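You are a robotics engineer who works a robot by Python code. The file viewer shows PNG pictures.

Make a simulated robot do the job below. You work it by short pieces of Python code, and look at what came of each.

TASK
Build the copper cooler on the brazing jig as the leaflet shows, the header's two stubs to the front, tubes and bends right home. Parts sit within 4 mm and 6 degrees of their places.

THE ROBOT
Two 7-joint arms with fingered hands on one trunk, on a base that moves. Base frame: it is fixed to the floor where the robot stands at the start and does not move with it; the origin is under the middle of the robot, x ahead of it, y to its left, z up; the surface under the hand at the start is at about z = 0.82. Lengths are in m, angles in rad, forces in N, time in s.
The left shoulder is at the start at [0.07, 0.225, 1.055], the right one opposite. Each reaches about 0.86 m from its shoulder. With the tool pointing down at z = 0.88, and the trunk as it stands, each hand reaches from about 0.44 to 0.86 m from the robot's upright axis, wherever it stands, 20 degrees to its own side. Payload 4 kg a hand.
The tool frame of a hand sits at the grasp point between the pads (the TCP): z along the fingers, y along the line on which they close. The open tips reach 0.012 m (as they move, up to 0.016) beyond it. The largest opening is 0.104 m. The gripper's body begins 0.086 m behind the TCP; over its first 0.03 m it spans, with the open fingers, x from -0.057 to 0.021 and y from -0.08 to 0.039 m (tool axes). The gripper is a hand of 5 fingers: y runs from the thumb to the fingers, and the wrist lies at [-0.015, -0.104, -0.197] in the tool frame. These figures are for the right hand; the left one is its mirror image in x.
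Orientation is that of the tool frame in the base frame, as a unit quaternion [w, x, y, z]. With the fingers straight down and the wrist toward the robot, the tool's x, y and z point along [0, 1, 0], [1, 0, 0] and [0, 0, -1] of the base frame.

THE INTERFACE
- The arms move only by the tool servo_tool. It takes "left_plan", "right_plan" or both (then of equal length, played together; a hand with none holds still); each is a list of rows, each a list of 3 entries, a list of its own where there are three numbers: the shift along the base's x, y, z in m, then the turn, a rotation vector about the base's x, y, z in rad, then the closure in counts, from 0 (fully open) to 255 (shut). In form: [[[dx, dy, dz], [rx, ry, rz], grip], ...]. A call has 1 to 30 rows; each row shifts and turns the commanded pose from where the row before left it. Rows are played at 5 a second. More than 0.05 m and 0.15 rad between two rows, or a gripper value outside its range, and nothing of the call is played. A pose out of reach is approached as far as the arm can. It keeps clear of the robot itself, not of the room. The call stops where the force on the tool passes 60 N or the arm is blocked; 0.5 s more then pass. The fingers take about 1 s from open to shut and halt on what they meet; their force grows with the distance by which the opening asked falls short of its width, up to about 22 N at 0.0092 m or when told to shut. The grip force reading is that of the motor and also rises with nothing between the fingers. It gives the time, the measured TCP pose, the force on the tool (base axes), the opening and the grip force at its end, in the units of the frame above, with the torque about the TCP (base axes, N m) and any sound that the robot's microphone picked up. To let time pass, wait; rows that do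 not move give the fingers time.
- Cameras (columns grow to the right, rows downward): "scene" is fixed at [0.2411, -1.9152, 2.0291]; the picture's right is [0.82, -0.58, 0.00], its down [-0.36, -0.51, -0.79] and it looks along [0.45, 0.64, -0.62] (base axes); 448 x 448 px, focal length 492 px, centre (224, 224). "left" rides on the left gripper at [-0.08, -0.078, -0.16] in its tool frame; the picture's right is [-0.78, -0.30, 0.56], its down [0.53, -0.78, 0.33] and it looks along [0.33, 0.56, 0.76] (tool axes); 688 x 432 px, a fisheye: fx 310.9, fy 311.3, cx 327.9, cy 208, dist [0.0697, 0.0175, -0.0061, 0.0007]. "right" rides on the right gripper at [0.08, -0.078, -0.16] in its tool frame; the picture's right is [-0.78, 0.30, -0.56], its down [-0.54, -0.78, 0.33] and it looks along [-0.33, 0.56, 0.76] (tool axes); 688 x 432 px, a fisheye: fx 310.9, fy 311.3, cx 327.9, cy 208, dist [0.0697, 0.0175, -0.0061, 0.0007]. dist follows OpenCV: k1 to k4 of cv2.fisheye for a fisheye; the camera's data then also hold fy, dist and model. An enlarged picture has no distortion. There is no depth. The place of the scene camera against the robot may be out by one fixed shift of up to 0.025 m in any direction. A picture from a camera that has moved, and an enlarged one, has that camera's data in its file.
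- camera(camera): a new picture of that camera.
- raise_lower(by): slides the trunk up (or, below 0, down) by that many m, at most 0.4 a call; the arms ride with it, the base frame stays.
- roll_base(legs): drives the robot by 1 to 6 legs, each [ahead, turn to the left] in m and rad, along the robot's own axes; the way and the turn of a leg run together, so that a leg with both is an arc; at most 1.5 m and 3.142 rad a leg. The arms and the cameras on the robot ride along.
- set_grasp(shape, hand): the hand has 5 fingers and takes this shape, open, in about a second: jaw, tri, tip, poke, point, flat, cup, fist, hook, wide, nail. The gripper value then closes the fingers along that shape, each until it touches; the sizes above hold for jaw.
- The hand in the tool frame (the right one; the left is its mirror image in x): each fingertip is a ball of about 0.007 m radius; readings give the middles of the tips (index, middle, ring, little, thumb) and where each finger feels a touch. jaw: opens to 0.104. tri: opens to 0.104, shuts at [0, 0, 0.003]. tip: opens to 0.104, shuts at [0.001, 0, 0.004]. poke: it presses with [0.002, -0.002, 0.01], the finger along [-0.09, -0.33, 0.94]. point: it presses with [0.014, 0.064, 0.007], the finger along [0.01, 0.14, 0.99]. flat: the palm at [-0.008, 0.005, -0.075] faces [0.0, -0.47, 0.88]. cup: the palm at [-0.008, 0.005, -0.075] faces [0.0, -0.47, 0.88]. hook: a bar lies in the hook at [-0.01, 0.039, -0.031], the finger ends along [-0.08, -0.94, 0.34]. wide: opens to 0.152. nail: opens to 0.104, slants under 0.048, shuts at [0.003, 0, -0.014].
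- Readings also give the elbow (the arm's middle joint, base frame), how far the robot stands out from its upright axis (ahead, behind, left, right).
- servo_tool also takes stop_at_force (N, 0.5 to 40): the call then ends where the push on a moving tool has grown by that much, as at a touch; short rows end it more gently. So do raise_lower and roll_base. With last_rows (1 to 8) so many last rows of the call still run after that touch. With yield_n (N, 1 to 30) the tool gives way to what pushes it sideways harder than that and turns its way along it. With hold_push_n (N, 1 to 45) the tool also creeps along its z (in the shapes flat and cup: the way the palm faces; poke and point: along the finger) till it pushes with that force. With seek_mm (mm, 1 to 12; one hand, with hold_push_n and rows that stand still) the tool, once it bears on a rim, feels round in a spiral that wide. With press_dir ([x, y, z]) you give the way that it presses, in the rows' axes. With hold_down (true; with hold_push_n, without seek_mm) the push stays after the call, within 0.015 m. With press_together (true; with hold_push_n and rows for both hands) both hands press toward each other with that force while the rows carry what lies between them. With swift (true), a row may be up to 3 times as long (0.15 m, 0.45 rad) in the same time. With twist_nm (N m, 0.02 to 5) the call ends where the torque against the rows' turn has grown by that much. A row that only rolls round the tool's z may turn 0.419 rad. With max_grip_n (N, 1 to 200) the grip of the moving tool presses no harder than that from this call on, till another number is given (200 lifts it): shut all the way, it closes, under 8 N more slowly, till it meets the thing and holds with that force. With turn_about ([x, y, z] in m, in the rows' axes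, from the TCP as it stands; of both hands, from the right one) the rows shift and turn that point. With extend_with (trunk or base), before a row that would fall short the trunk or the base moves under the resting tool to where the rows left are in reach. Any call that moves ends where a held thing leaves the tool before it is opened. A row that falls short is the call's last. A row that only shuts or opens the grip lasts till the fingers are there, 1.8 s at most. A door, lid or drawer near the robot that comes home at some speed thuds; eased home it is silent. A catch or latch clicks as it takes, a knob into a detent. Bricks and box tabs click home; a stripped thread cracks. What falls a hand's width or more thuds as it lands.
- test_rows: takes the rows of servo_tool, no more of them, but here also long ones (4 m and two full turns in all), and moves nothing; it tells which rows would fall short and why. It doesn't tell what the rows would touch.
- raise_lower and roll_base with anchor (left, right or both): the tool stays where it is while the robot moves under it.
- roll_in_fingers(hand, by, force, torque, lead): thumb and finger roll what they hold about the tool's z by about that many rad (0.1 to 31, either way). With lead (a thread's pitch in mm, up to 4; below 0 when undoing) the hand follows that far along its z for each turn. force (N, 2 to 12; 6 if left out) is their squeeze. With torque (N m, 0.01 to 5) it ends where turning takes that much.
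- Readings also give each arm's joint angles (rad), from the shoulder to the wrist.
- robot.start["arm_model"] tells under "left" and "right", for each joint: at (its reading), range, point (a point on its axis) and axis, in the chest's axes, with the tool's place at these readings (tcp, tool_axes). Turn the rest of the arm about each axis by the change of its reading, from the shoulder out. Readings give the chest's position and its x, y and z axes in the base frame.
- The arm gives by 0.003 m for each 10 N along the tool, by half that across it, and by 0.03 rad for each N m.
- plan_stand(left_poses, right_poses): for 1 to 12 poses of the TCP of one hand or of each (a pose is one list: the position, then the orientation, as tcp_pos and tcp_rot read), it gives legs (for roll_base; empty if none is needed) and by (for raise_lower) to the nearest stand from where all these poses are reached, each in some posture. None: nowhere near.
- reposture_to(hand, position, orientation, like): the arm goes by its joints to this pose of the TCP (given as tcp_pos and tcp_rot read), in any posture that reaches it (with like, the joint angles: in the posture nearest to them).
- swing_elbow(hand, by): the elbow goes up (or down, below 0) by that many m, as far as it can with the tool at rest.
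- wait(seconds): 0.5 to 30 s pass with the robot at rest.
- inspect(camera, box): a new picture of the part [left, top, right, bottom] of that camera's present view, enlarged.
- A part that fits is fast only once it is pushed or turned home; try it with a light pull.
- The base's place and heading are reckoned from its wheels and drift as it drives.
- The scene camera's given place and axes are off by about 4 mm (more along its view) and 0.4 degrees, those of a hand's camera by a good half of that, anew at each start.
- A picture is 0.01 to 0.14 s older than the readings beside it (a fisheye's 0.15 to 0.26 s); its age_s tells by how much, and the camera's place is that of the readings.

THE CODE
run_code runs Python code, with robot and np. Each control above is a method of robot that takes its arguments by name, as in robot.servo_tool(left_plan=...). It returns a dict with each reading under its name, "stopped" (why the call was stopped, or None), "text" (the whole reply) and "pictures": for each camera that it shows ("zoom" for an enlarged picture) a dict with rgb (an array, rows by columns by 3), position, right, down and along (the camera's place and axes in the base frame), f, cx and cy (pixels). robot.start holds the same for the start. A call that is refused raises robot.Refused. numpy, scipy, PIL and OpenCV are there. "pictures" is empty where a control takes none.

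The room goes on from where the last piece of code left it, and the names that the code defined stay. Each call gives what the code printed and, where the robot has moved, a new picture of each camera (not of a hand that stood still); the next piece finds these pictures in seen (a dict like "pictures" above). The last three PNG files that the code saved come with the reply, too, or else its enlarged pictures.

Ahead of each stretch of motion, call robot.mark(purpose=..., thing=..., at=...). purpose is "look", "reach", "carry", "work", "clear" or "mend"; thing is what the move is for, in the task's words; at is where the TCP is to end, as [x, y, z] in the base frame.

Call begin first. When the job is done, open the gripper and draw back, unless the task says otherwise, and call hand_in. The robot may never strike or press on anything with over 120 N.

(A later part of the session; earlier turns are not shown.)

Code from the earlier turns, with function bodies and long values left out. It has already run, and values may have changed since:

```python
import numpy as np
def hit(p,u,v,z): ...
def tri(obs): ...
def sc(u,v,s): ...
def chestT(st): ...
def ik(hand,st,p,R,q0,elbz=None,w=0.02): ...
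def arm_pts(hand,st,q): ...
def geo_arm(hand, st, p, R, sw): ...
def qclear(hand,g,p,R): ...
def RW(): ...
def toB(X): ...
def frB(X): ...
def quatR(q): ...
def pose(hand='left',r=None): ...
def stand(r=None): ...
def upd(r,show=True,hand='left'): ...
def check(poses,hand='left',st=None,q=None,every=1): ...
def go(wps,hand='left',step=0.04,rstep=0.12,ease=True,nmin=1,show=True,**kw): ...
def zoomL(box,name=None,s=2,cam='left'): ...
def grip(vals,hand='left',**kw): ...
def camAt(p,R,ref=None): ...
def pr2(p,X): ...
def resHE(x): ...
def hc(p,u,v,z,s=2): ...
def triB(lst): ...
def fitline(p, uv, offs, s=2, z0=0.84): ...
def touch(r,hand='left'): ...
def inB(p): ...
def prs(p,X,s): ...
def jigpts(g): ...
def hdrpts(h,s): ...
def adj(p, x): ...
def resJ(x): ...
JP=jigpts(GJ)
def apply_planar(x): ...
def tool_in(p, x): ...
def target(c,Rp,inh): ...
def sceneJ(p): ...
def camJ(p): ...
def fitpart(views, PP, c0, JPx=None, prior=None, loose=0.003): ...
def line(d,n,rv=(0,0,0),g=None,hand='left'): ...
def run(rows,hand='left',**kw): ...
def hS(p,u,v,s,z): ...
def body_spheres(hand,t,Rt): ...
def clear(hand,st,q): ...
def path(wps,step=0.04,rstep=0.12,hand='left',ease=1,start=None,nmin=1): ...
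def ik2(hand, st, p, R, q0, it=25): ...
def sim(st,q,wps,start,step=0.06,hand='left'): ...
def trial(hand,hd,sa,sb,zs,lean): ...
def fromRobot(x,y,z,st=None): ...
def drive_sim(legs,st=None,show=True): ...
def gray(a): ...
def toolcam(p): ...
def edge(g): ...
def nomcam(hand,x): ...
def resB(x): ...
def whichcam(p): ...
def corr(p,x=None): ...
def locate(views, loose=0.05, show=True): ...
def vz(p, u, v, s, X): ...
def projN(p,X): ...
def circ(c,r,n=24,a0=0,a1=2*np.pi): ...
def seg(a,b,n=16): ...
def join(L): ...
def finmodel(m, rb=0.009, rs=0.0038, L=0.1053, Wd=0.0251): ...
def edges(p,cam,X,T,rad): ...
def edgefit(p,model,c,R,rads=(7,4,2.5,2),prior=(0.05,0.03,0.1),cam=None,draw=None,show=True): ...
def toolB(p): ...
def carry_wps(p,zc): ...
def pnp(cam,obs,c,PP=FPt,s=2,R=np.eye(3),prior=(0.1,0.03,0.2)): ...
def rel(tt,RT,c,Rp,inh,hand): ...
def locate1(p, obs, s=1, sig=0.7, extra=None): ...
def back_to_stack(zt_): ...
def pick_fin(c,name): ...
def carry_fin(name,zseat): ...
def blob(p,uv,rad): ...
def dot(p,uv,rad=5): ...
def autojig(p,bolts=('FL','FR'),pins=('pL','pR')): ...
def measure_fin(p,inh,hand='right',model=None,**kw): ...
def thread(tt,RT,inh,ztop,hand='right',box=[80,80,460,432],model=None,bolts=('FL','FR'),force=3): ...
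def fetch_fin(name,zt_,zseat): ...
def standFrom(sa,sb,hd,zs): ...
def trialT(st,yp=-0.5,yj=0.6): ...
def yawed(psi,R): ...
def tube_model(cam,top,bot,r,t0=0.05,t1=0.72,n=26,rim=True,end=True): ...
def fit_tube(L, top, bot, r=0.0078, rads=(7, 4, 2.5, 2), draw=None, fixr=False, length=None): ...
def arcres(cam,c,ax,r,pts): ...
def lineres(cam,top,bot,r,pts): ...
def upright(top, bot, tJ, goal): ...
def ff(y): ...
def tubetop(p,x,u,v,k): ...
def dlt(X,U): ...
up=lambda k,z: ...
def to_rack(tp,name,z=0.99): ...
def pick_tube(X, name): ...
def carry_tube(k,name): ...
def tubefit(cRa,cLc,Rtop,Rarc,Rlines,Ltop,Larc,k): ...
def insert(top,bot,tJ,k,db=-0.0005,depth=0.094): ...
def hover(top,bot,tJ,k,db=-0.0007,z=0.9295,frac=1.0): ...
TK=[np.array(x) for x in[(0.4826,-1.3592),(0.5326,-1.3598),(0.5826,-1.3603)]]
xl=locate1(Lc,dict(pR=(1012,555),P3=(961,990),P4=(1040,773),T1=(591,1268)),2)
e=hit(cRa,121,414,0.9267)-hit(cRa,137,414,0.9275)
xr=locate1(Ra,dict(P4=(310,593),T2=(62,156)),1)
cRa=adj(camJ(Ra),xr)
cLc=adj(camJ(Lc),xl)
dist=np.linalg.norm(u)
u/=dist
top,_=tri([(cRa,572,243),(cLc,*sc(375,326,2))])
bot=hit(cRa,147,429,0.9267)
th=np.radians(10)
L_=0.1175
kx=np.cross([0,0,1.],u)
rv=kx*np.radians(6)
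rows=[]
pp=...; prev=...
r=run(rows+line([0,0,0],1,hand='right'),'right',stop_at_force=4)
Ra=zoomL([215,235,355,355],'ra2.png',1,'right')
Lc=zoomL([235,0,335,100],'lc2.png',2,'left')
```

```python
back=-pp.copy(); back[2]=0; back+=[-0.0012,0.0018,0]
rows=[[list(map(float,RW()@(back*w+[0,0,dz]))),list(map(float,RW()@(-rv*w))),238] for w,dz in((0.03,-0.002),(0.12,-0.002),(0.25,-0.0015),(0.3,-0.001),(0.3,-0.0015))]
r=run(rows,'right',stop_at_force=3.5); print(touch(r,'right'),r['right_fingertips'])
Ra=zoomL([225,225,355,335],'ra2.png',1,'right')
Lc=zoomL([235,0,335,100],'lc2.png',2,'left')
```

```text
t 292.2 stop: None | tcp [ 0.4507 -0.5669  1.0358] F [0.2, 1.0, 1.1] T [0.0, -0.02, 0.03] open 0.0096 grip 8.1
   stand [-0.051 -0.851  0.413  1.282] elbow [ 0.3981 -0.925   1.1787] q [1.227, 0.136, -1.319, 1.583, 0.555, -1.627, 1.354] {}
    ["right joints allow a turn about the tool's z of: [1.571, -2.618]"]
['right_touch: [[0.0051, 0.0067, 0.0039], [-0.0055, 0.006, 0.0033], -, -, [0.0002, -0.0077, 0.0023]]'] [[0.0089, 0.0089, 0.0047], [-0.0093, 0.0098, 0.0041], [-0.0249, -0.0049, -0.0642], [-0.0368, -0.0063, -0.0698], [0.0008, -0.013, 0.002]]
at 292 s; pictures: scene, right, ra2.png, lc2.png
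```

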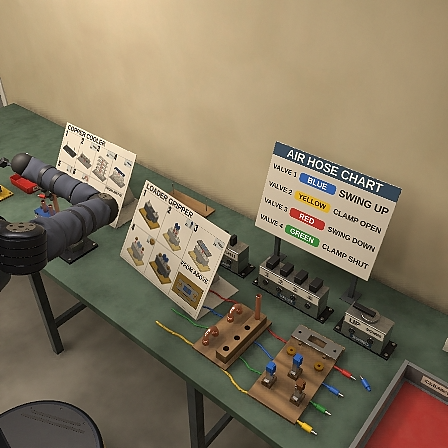

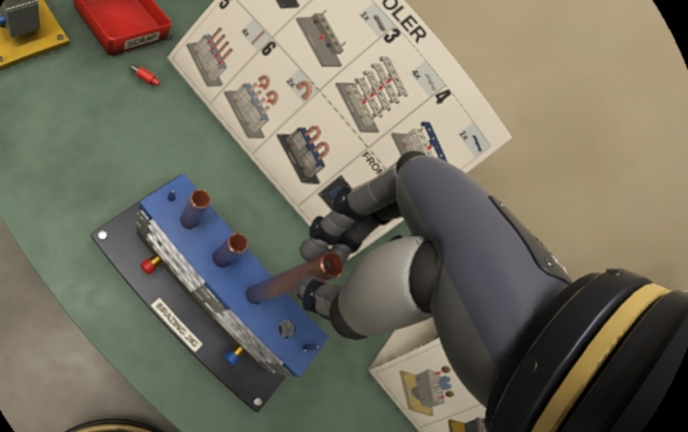

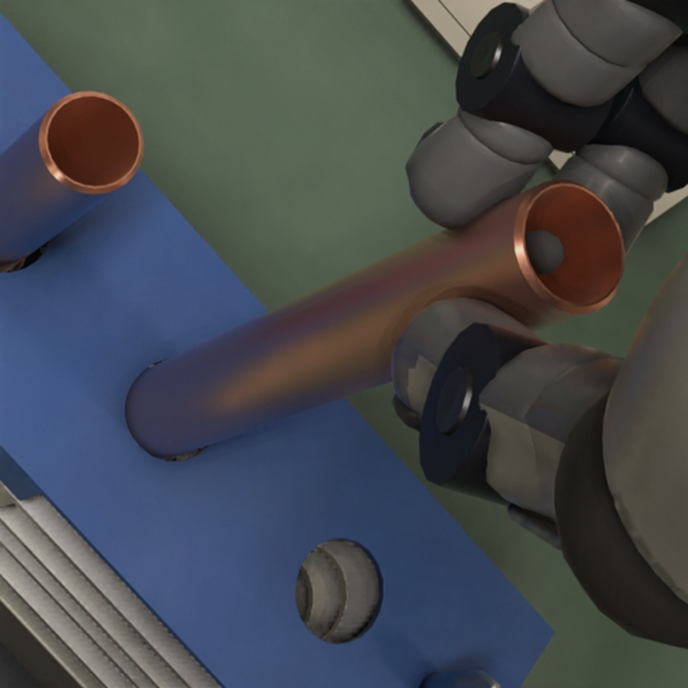

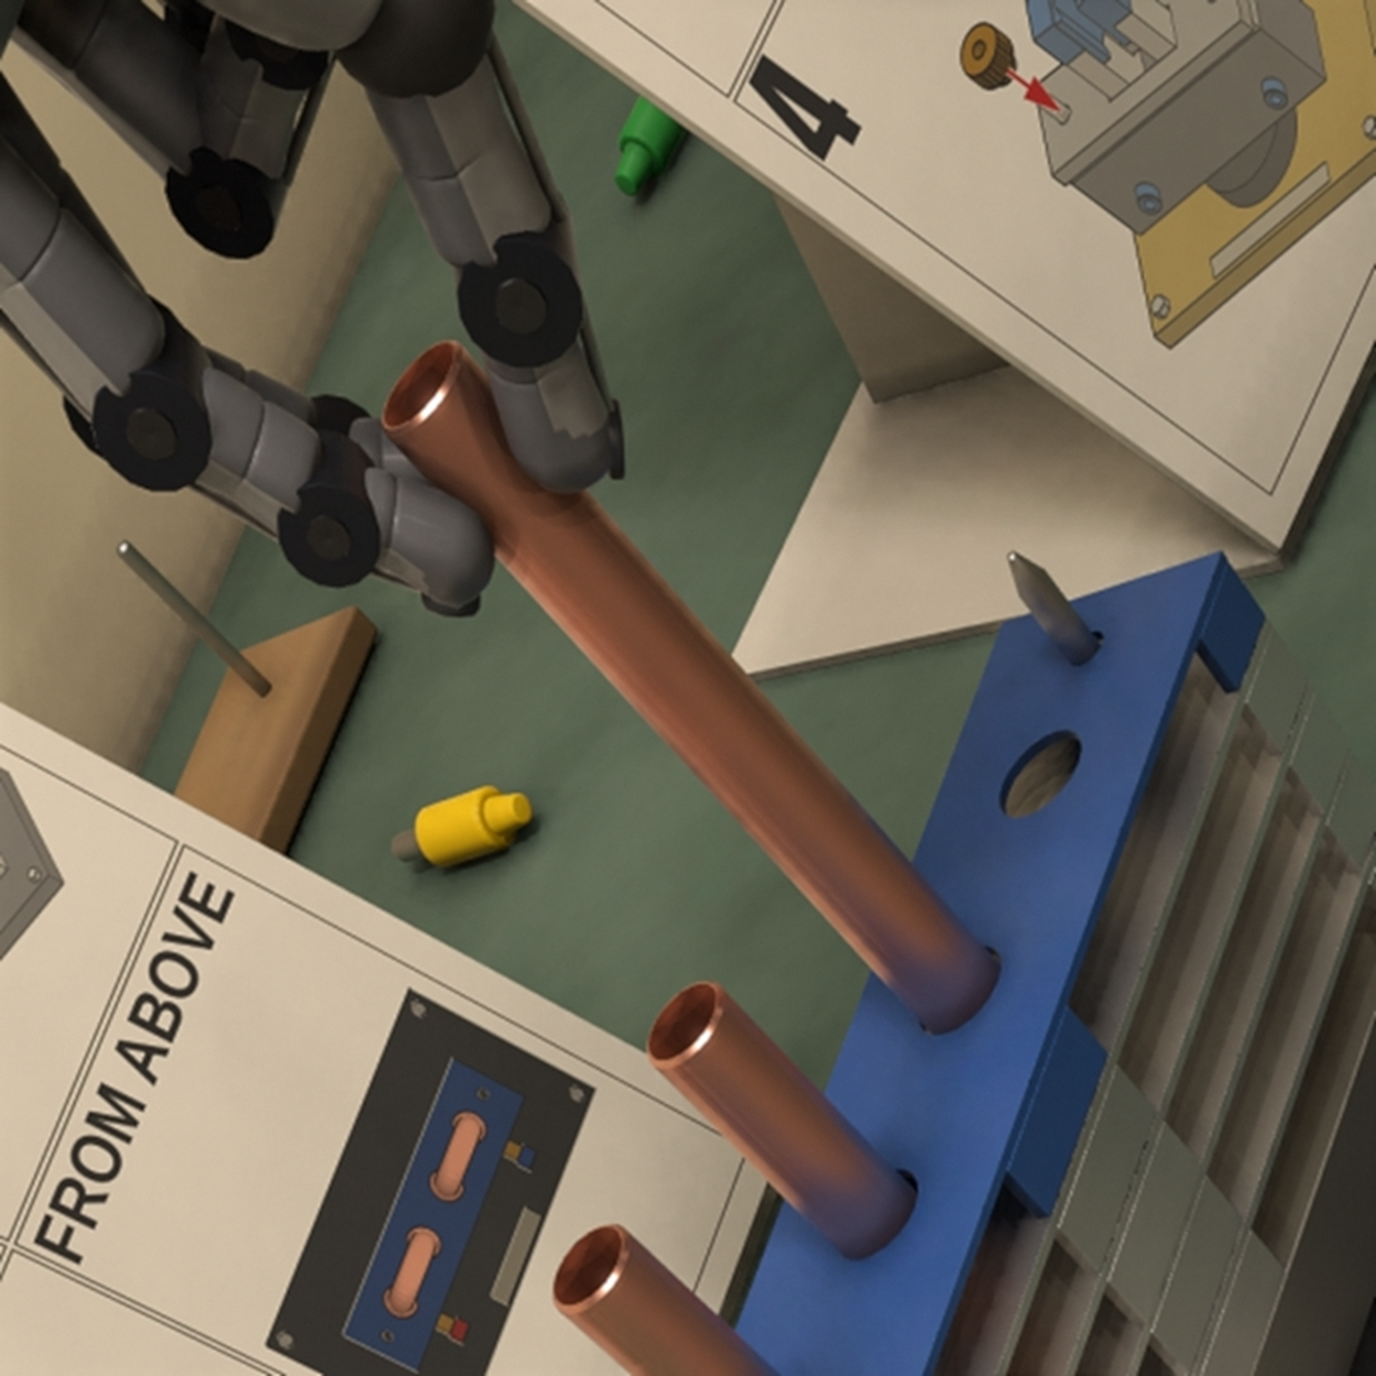

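```python
xr=locate1(Ra,dict(P4=(339,591),T2=(91,142)),1); cRa=adj(camJ(Ra),xr); cLc=adj(camJ(Lc),xl)
top,e=tri([(cRa,569,248),(cLc,*sc(423,386,2))]); print(top,e)
d=np.array([0.4502,JP['Hh3'][1]-0.0006,top[2]])-top; print(d)
robot.mark(purpose='carry',thing='third tube',at=list(frB([0.449,-0.567,0.958])))
r=run(line(d+[0,0,-0.001],1,hand='right')+line([0,0,-0.080],18,hand='right'),'right',stop_at_force=3.2); print(touch(r,'right'),r['right_fingertips'])
T5=zoomL([200,170,400,370],'t5.png',1,'right')
Lc=zoomL([235,0,335,100],'lc2.png',2,'left')
```

```text
cam corr [ 0.0009 -0.0004 -0.0005  0.0001 -0.0002  0.0026] [ 0.  -0.4 -0.1  0.3]
[ 0.4502 -0.5683  1.0489] [np.float64(0.0005380207136833967), np.float64(0.0005380207136833554)]
[-0.      0.0006  0.    ]
t 294.8 stop: stopped in row 11 (right hand): the force on the tool changed by as much as was asked; the commanded pose now lies on the row's line, as far along as the tool got | tcp [ 0.4507 -0.5666  1.0031] F [-0.3, -0.2, -0.2] T [-0.01, -0.01, 0.0] open 0.0093 grip 5.9
   stand [-0.051 -0.851  0.413  1.282] elbow [ 0.3922 -0.925   1.161 ] q [1.185, 0.14, -1.363, 1.56, 0.517, -1.571, 1.377] {}
    ["right joints allow a turn about the tool's z of: [1.396, -2.618]", "stopped in row 11 (right hand): the force on the tool changed by as much as was asked; the commanded pose now lies on the row's line, as far along as the tool got"]
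['right_touch: [[0.0046, 0.0066, 0.0033], [-0.0059, 0.0059, 0.0038], -, -, [-0.0001, -0.0085, 0.0036]]'] [[0.0089, 0.0089, 0.0047], [-0.0093, 0.0098, 0.0041], [-0.0249, -0.0049, -0.0642], [-0.0368, -0.0063, -0.0698], [0.0005, -0.0131, 0.0014]]
at 295 s; pictures: scene, right, t5.png, lc2.png
```

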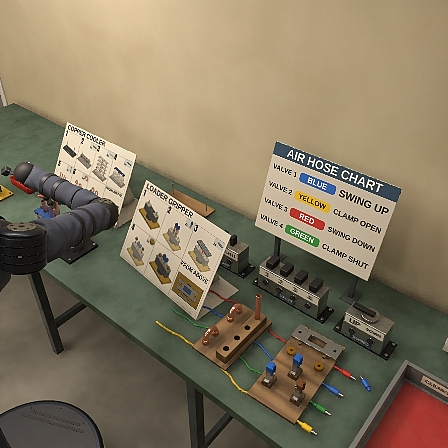

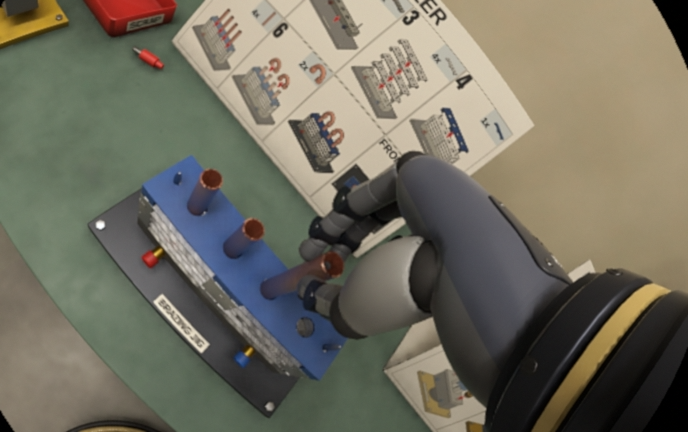

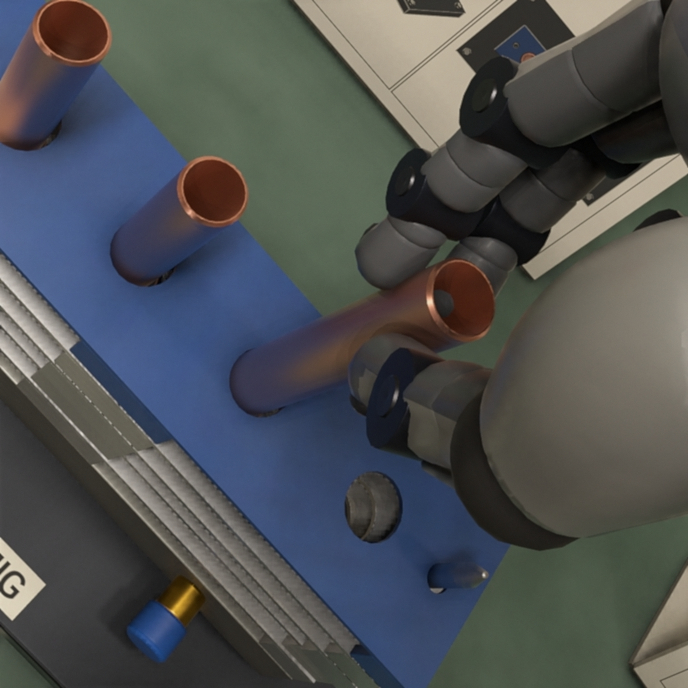

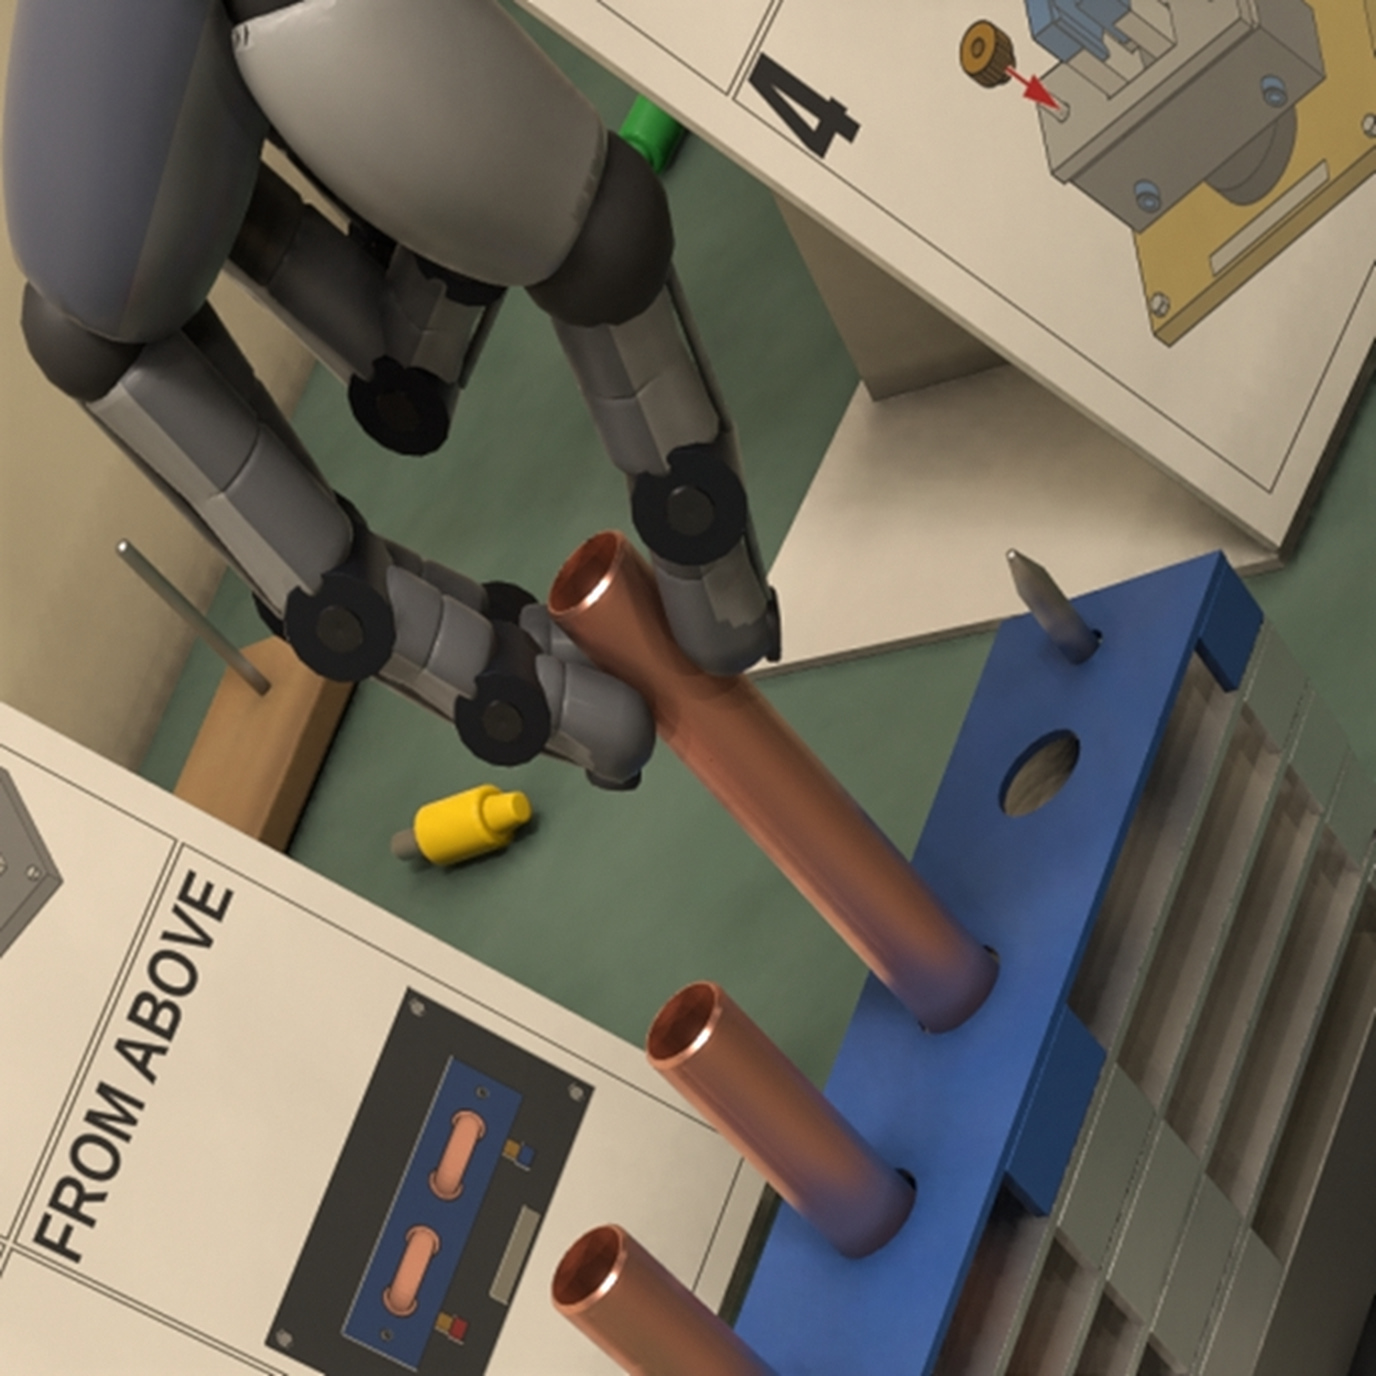

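```python
xr=locate1(T5,dict(P4=(374,508),T2=(212,192),T1=(72,33),pR=(484,574)),1); cR=adj(camJ(T5),xr)
top,e=tri([(cR,460,301),(cLc,*sc(588,575,2))]); print(top,e,'at plate',hit(cR,261,381,0.9267),hit(cR,142,250,0.9267))
d=np.array([0.4498,JP['Hh3'][1]-0.0016,top[2]])-top; print(d)
r=run(line(d+[0,0,0.001],2,[0.02,-0.005,0],hand='right')+line([0,0,-0.050],12,hand='right'),'right',stop_at_force=3.2); print(touch(r,'right'),r['right_fingertips'])
T5=zoomL([200,170,400,370],'t5.png',1,'right')
Lc=zoomL([235,0,335,100],'lc2.png',2,'left')
```

```text
cam corr [ 0.0012  0.     -0.0023  0.0021  0.0003 -0.0011] [ 0.5 -0.8  0.8  0.5 -0.3 -0.1 -1.2  0.3]
[ 0.4501 -0.5679  1.0158] [np.float64(0.0004976085639405302), np.float64(0.0004976085639406195)] at plate [ 0.4502 -0.5676  0.9267] [ 0.4503 -0.5228  0.9267]
[-0.0003 -0.0008  0.    ]
t 296.2 stop: stopped in row 5 (right hand): the force on the tool changed by as much as was asked; the commanded pose now lies on the row's line, as far along as the tool got | tcp [ 0.4515 -0.5662  1.0014] F [-0.1, 0.2, -0.1] T [-0.01, 0.0, 0.02] open 0.0099 grip 7.0
   stand [-0.051 -0.851  0.413  1.282] elbow [ 0.3962 -0.9306  1.1596] q [1.173, 0.152, -1.361, 1.578, 0.494, -1.555, 1.391] {}
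    ["right joints allow a turn about the tool's z of: [1.571, -2.618]", "stopped in row 5 (right hand): the force on the tool changed by as much as was asked; the commanded pose now lies on the row's line, as far along as the tool got"]
['right_touch: [[0.0051, 0.0059, 0.004], [-0.0062, 0.0062, 0.0031], -, -, [-0.001, -0.0064, 0.0028]]'] [[0.0089, 0.0089, 0.0047], [-0.0093, 0.0098, 0.0041], [-0.0249, -0.0049, -0.0642], [-0.037, -0.0061, -0.0711], [0.0013, -0.0127, 0.0019]]
at 296 s; pictures: scene, t5.png, lc2.png
```

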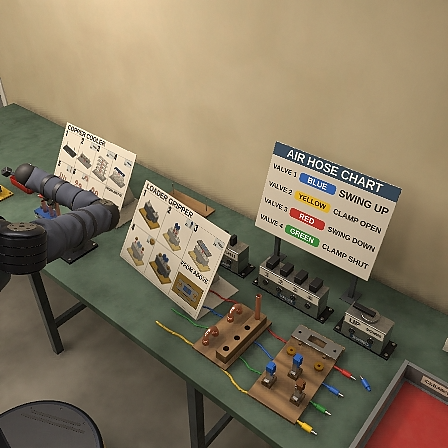

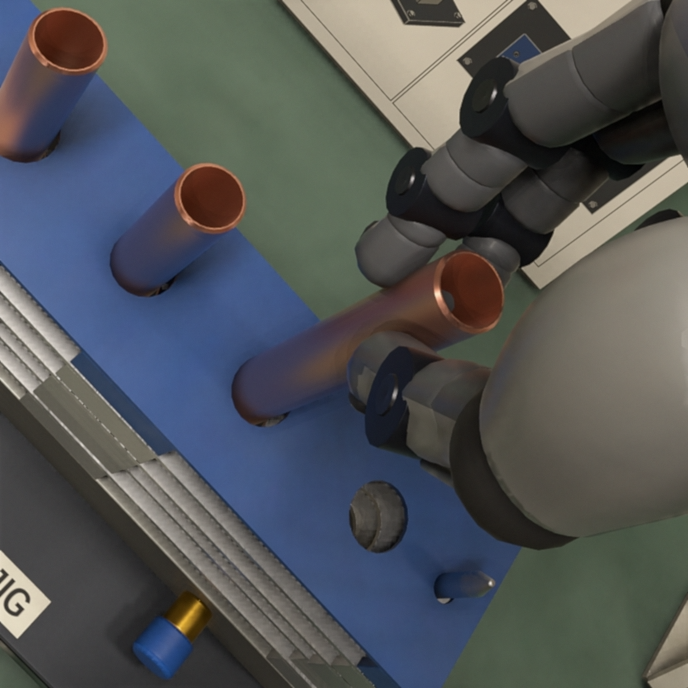

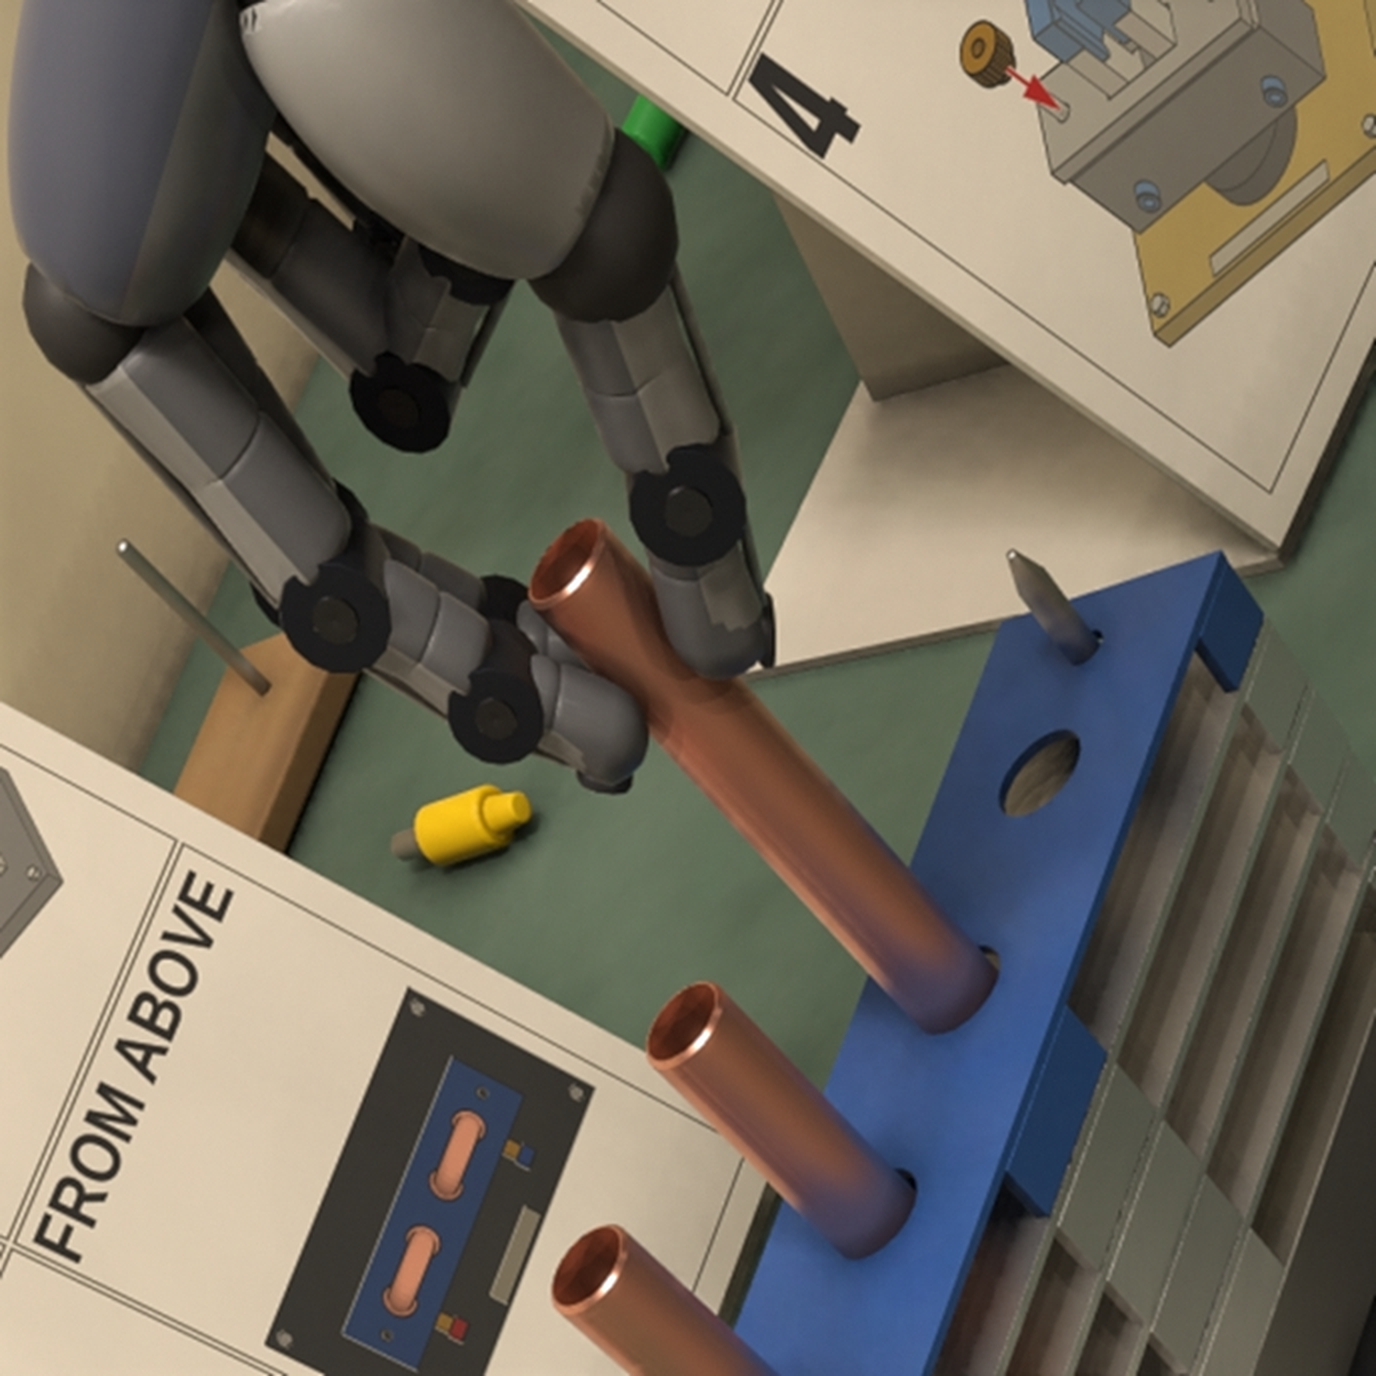

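```python
xr=locate1(T5,dict(P4=(378,516),T2=(210,199),T1=(68,41),pR=(491,583)),1); cR=adj(camJ(T5),xr)
top,e=tri([(cR,469,293),(cLc,*sc(569,565,2))]); print(top,e,'at plate',hit(cR,263,388,0.9267),hit(cR,141,260,0.9267))
r=run(line([-0.0003,-0.001,0.0008],2,[-0.035,0,0],hand='right')+line([0,0,-0.004],2,hand='right')+line([0,0,-0.046],11,hand='right'),'right',stop_at_force=3.2); print(touch(r,'right'),r['right_fingertips'])
T5=zoomL([200,170,400,370],'t5.png',1,'right')
Lc=zoomL([235,0,335,100],'lc2.png',2,'left')
```

```text
cam corr [ 0.0024 -0.0005 -0.0007  0.0007 -0.0001 -0.0014] [ 1.1  0.3  0.7 -0.1 -0.4 -0.  -1.4 -0.1]
[ 0.4511 -0.5675  1.0185] [np.float64(0.0004218284911905129), np.float64(0.00042182849119029304)] at plate [ 0.4506 -0.5672  0.9267] [ 0.4502 -0.5227  0.9267]
t 299.9 stop: stopped in row 15 (right hand): the force on the tool changed by as much as was asked; the commanded pose now lies on the row's line, as far along as the tool got | tcp [ 0.4515 -0.5674  0.9584] F [0.7, 0.1, 0.5] T [-0.01, -0.02, -0.02] open 0.0094 grip 5.6
   stand [-0.051 -0.851  0.413  1.282] elbow [ 0.386  -0.9292  1.1387] q [1.112, 0.133, -1.401, 1.508, 0.438, -1.508, 1.386] {}
    ["right joints allow a turn about the tool's z of: [1.222, -2.443]", "stopped in row 15 (right hand): the force on the tool changed by as much as was asked; the commanded pose now lies on the row's line, as far along as the tool got"]
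['right_touch: [[0.0044, 0.006, 0.0042], [-0.0067, 0.0055, 0.0032], -, -, [-0.0017, -0.0079, 0.0031]]'] [[0.0089, 0.0089, 0.0047], [-0.0093, 0.0098, 0.0041], [-0.0249, -0.0049, -0.0642], [-0.037, -0.0061, -0.0711], [0.0001, -0.0134, 0.0031]]
at 300 s; pictures: scene, right, t5.png, lc2.png
```

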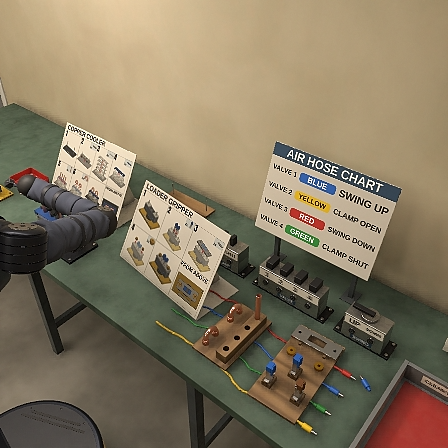

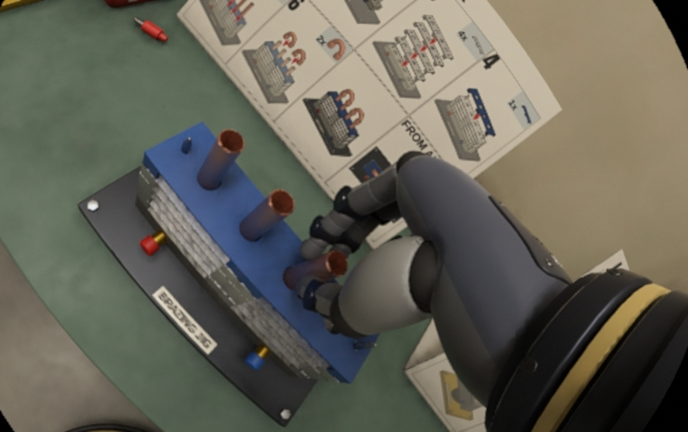

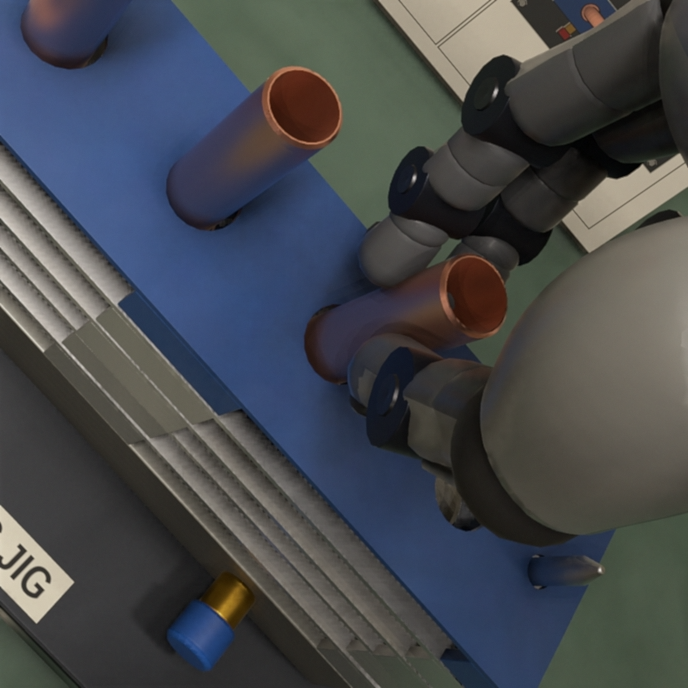

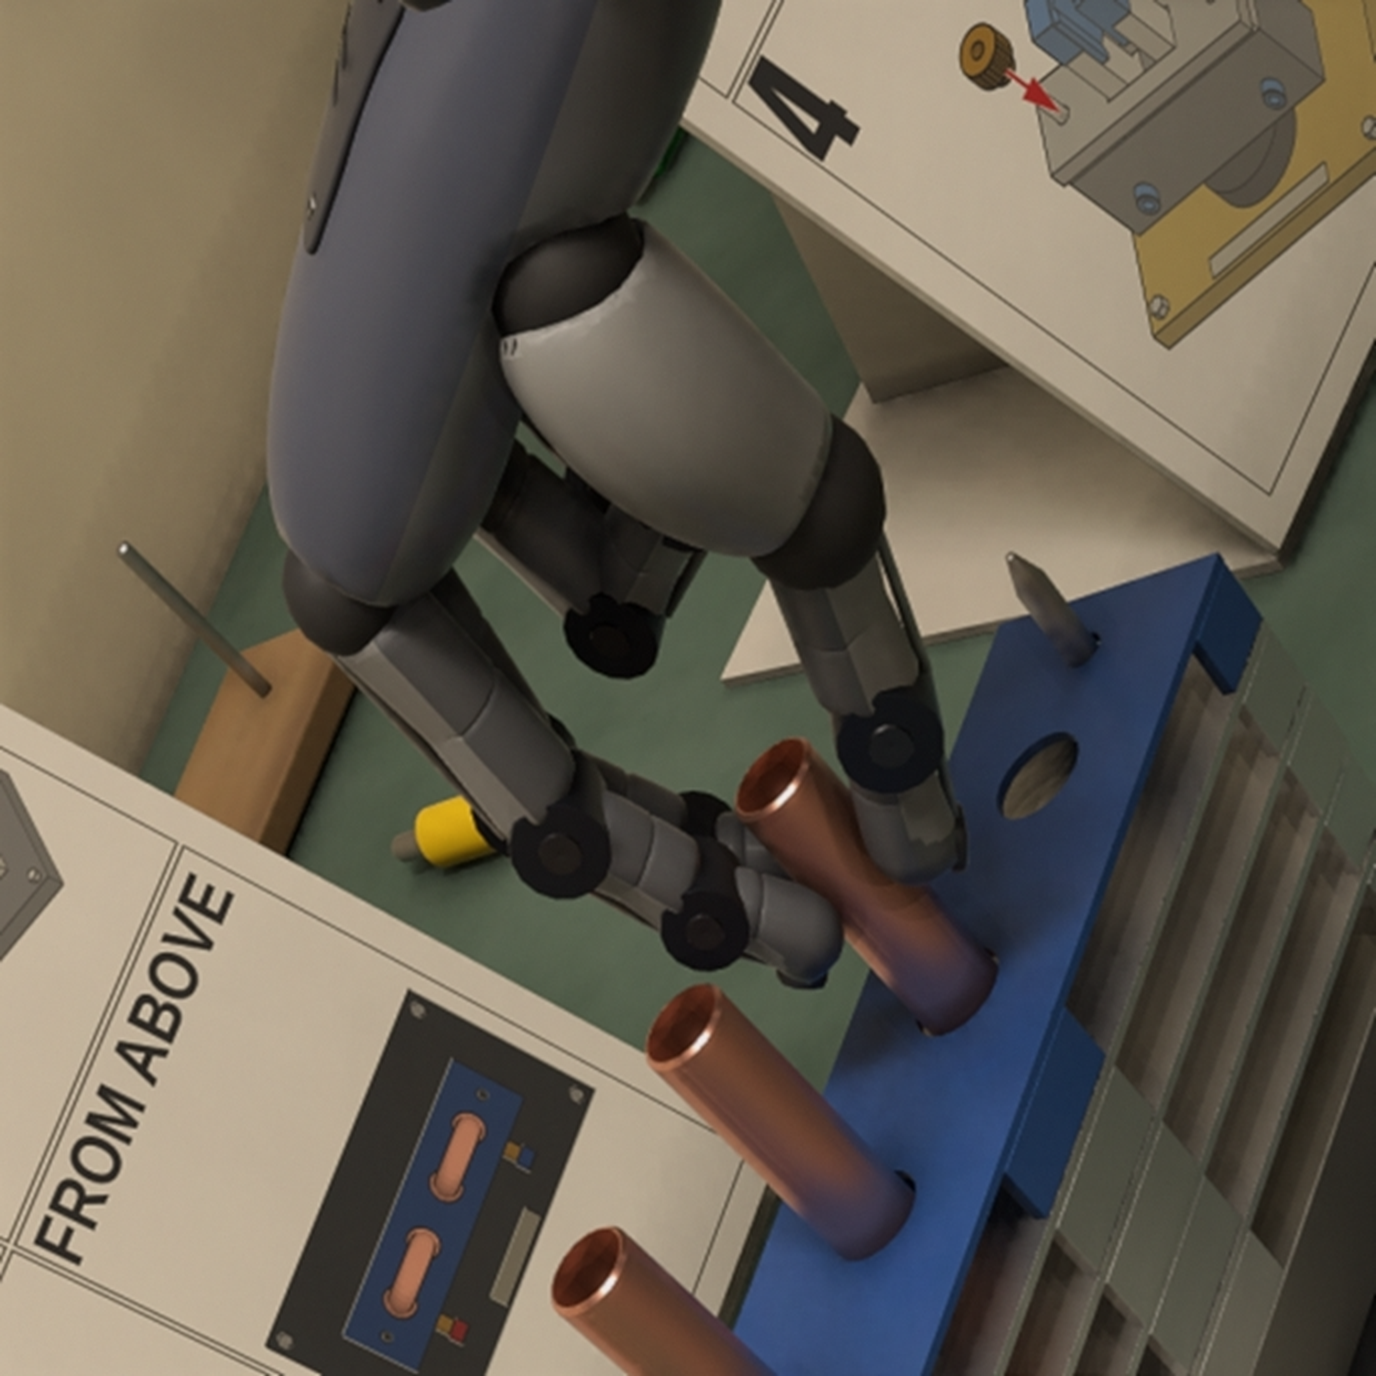

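```python
xl=locate1(Lc,dict(pR=(1011,557),P4=(1038,776),T2=(684,1026),T1=(589,1271)),2)
zt=tubetop(Lc,xl,*sc(774,780,2),2); print(zt); assert zt[0]<0.9755
robot.mark(purpose='clear',thing='third tube',at=list(frB(pose('right')[0]+[0,0,0.05])))
r=run(line([0,0,0],1,g=190,hand='right')+line([0,0,0.008],1,g=160,hand='right'),'right')
r=to_rack(TK[2],'fourth tube')
T6=zoomL([200,150,440,390],'t6.png',2,'right')
T6L=zoomL([235,10,355,130],'t6l.png',2,'left')
```

```text
cam corr [-0.0004  0.0014 -0.0005  0.001   0.0009  0.0001] [ 0.   0.6  0.1 -0.5 -0.  -0.1  0.   0. ]
(np.float64(0.9743), np.float64(0.3))
t 301.6 stop: None | tcp [ 0.45   -0.5691  0.9647] F [0.0, 1.4, 0.0] T [0.01, 0.01, -0.02] open 0.0384 grip 0.0
   stand [-0.051 -0.851  0.413  1.282] elbow [ 0.3857 -0.9307  1.1428] q [1.119, 0.134, -1.395, 1.524, 0.445, -1.524, 1.382] {}
    ["right joints allow a turn about the tool's z of: [1.396, -2.443]"]
22 every row is in reach
right fingertips at the last pose, as 
t 306.6 stop: None | tcp [ 0.5808 -1.36    0.988 ] F [-0.2, 0.2, -0.6] T [0.01, -0.04, -0.02] open 0.0385 grip 0.0
   stand [-0.051 -0.851  0.413  1.282] elbow [ 0.2037 -1.3394  1.3234] q [0.77, 1.792, -1.276, 1.51, 1.201, -0.611, 0.956] {}
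    ["right joints allow a turn about the tool's z of: [2.269, -0.175]"]
   err [-0.9213 -0.1669 -2.    ] mm [ 0.002   0.0053 -0.0008]
at 307 s; pictures: scene, right, t6.png, t6l.png
```

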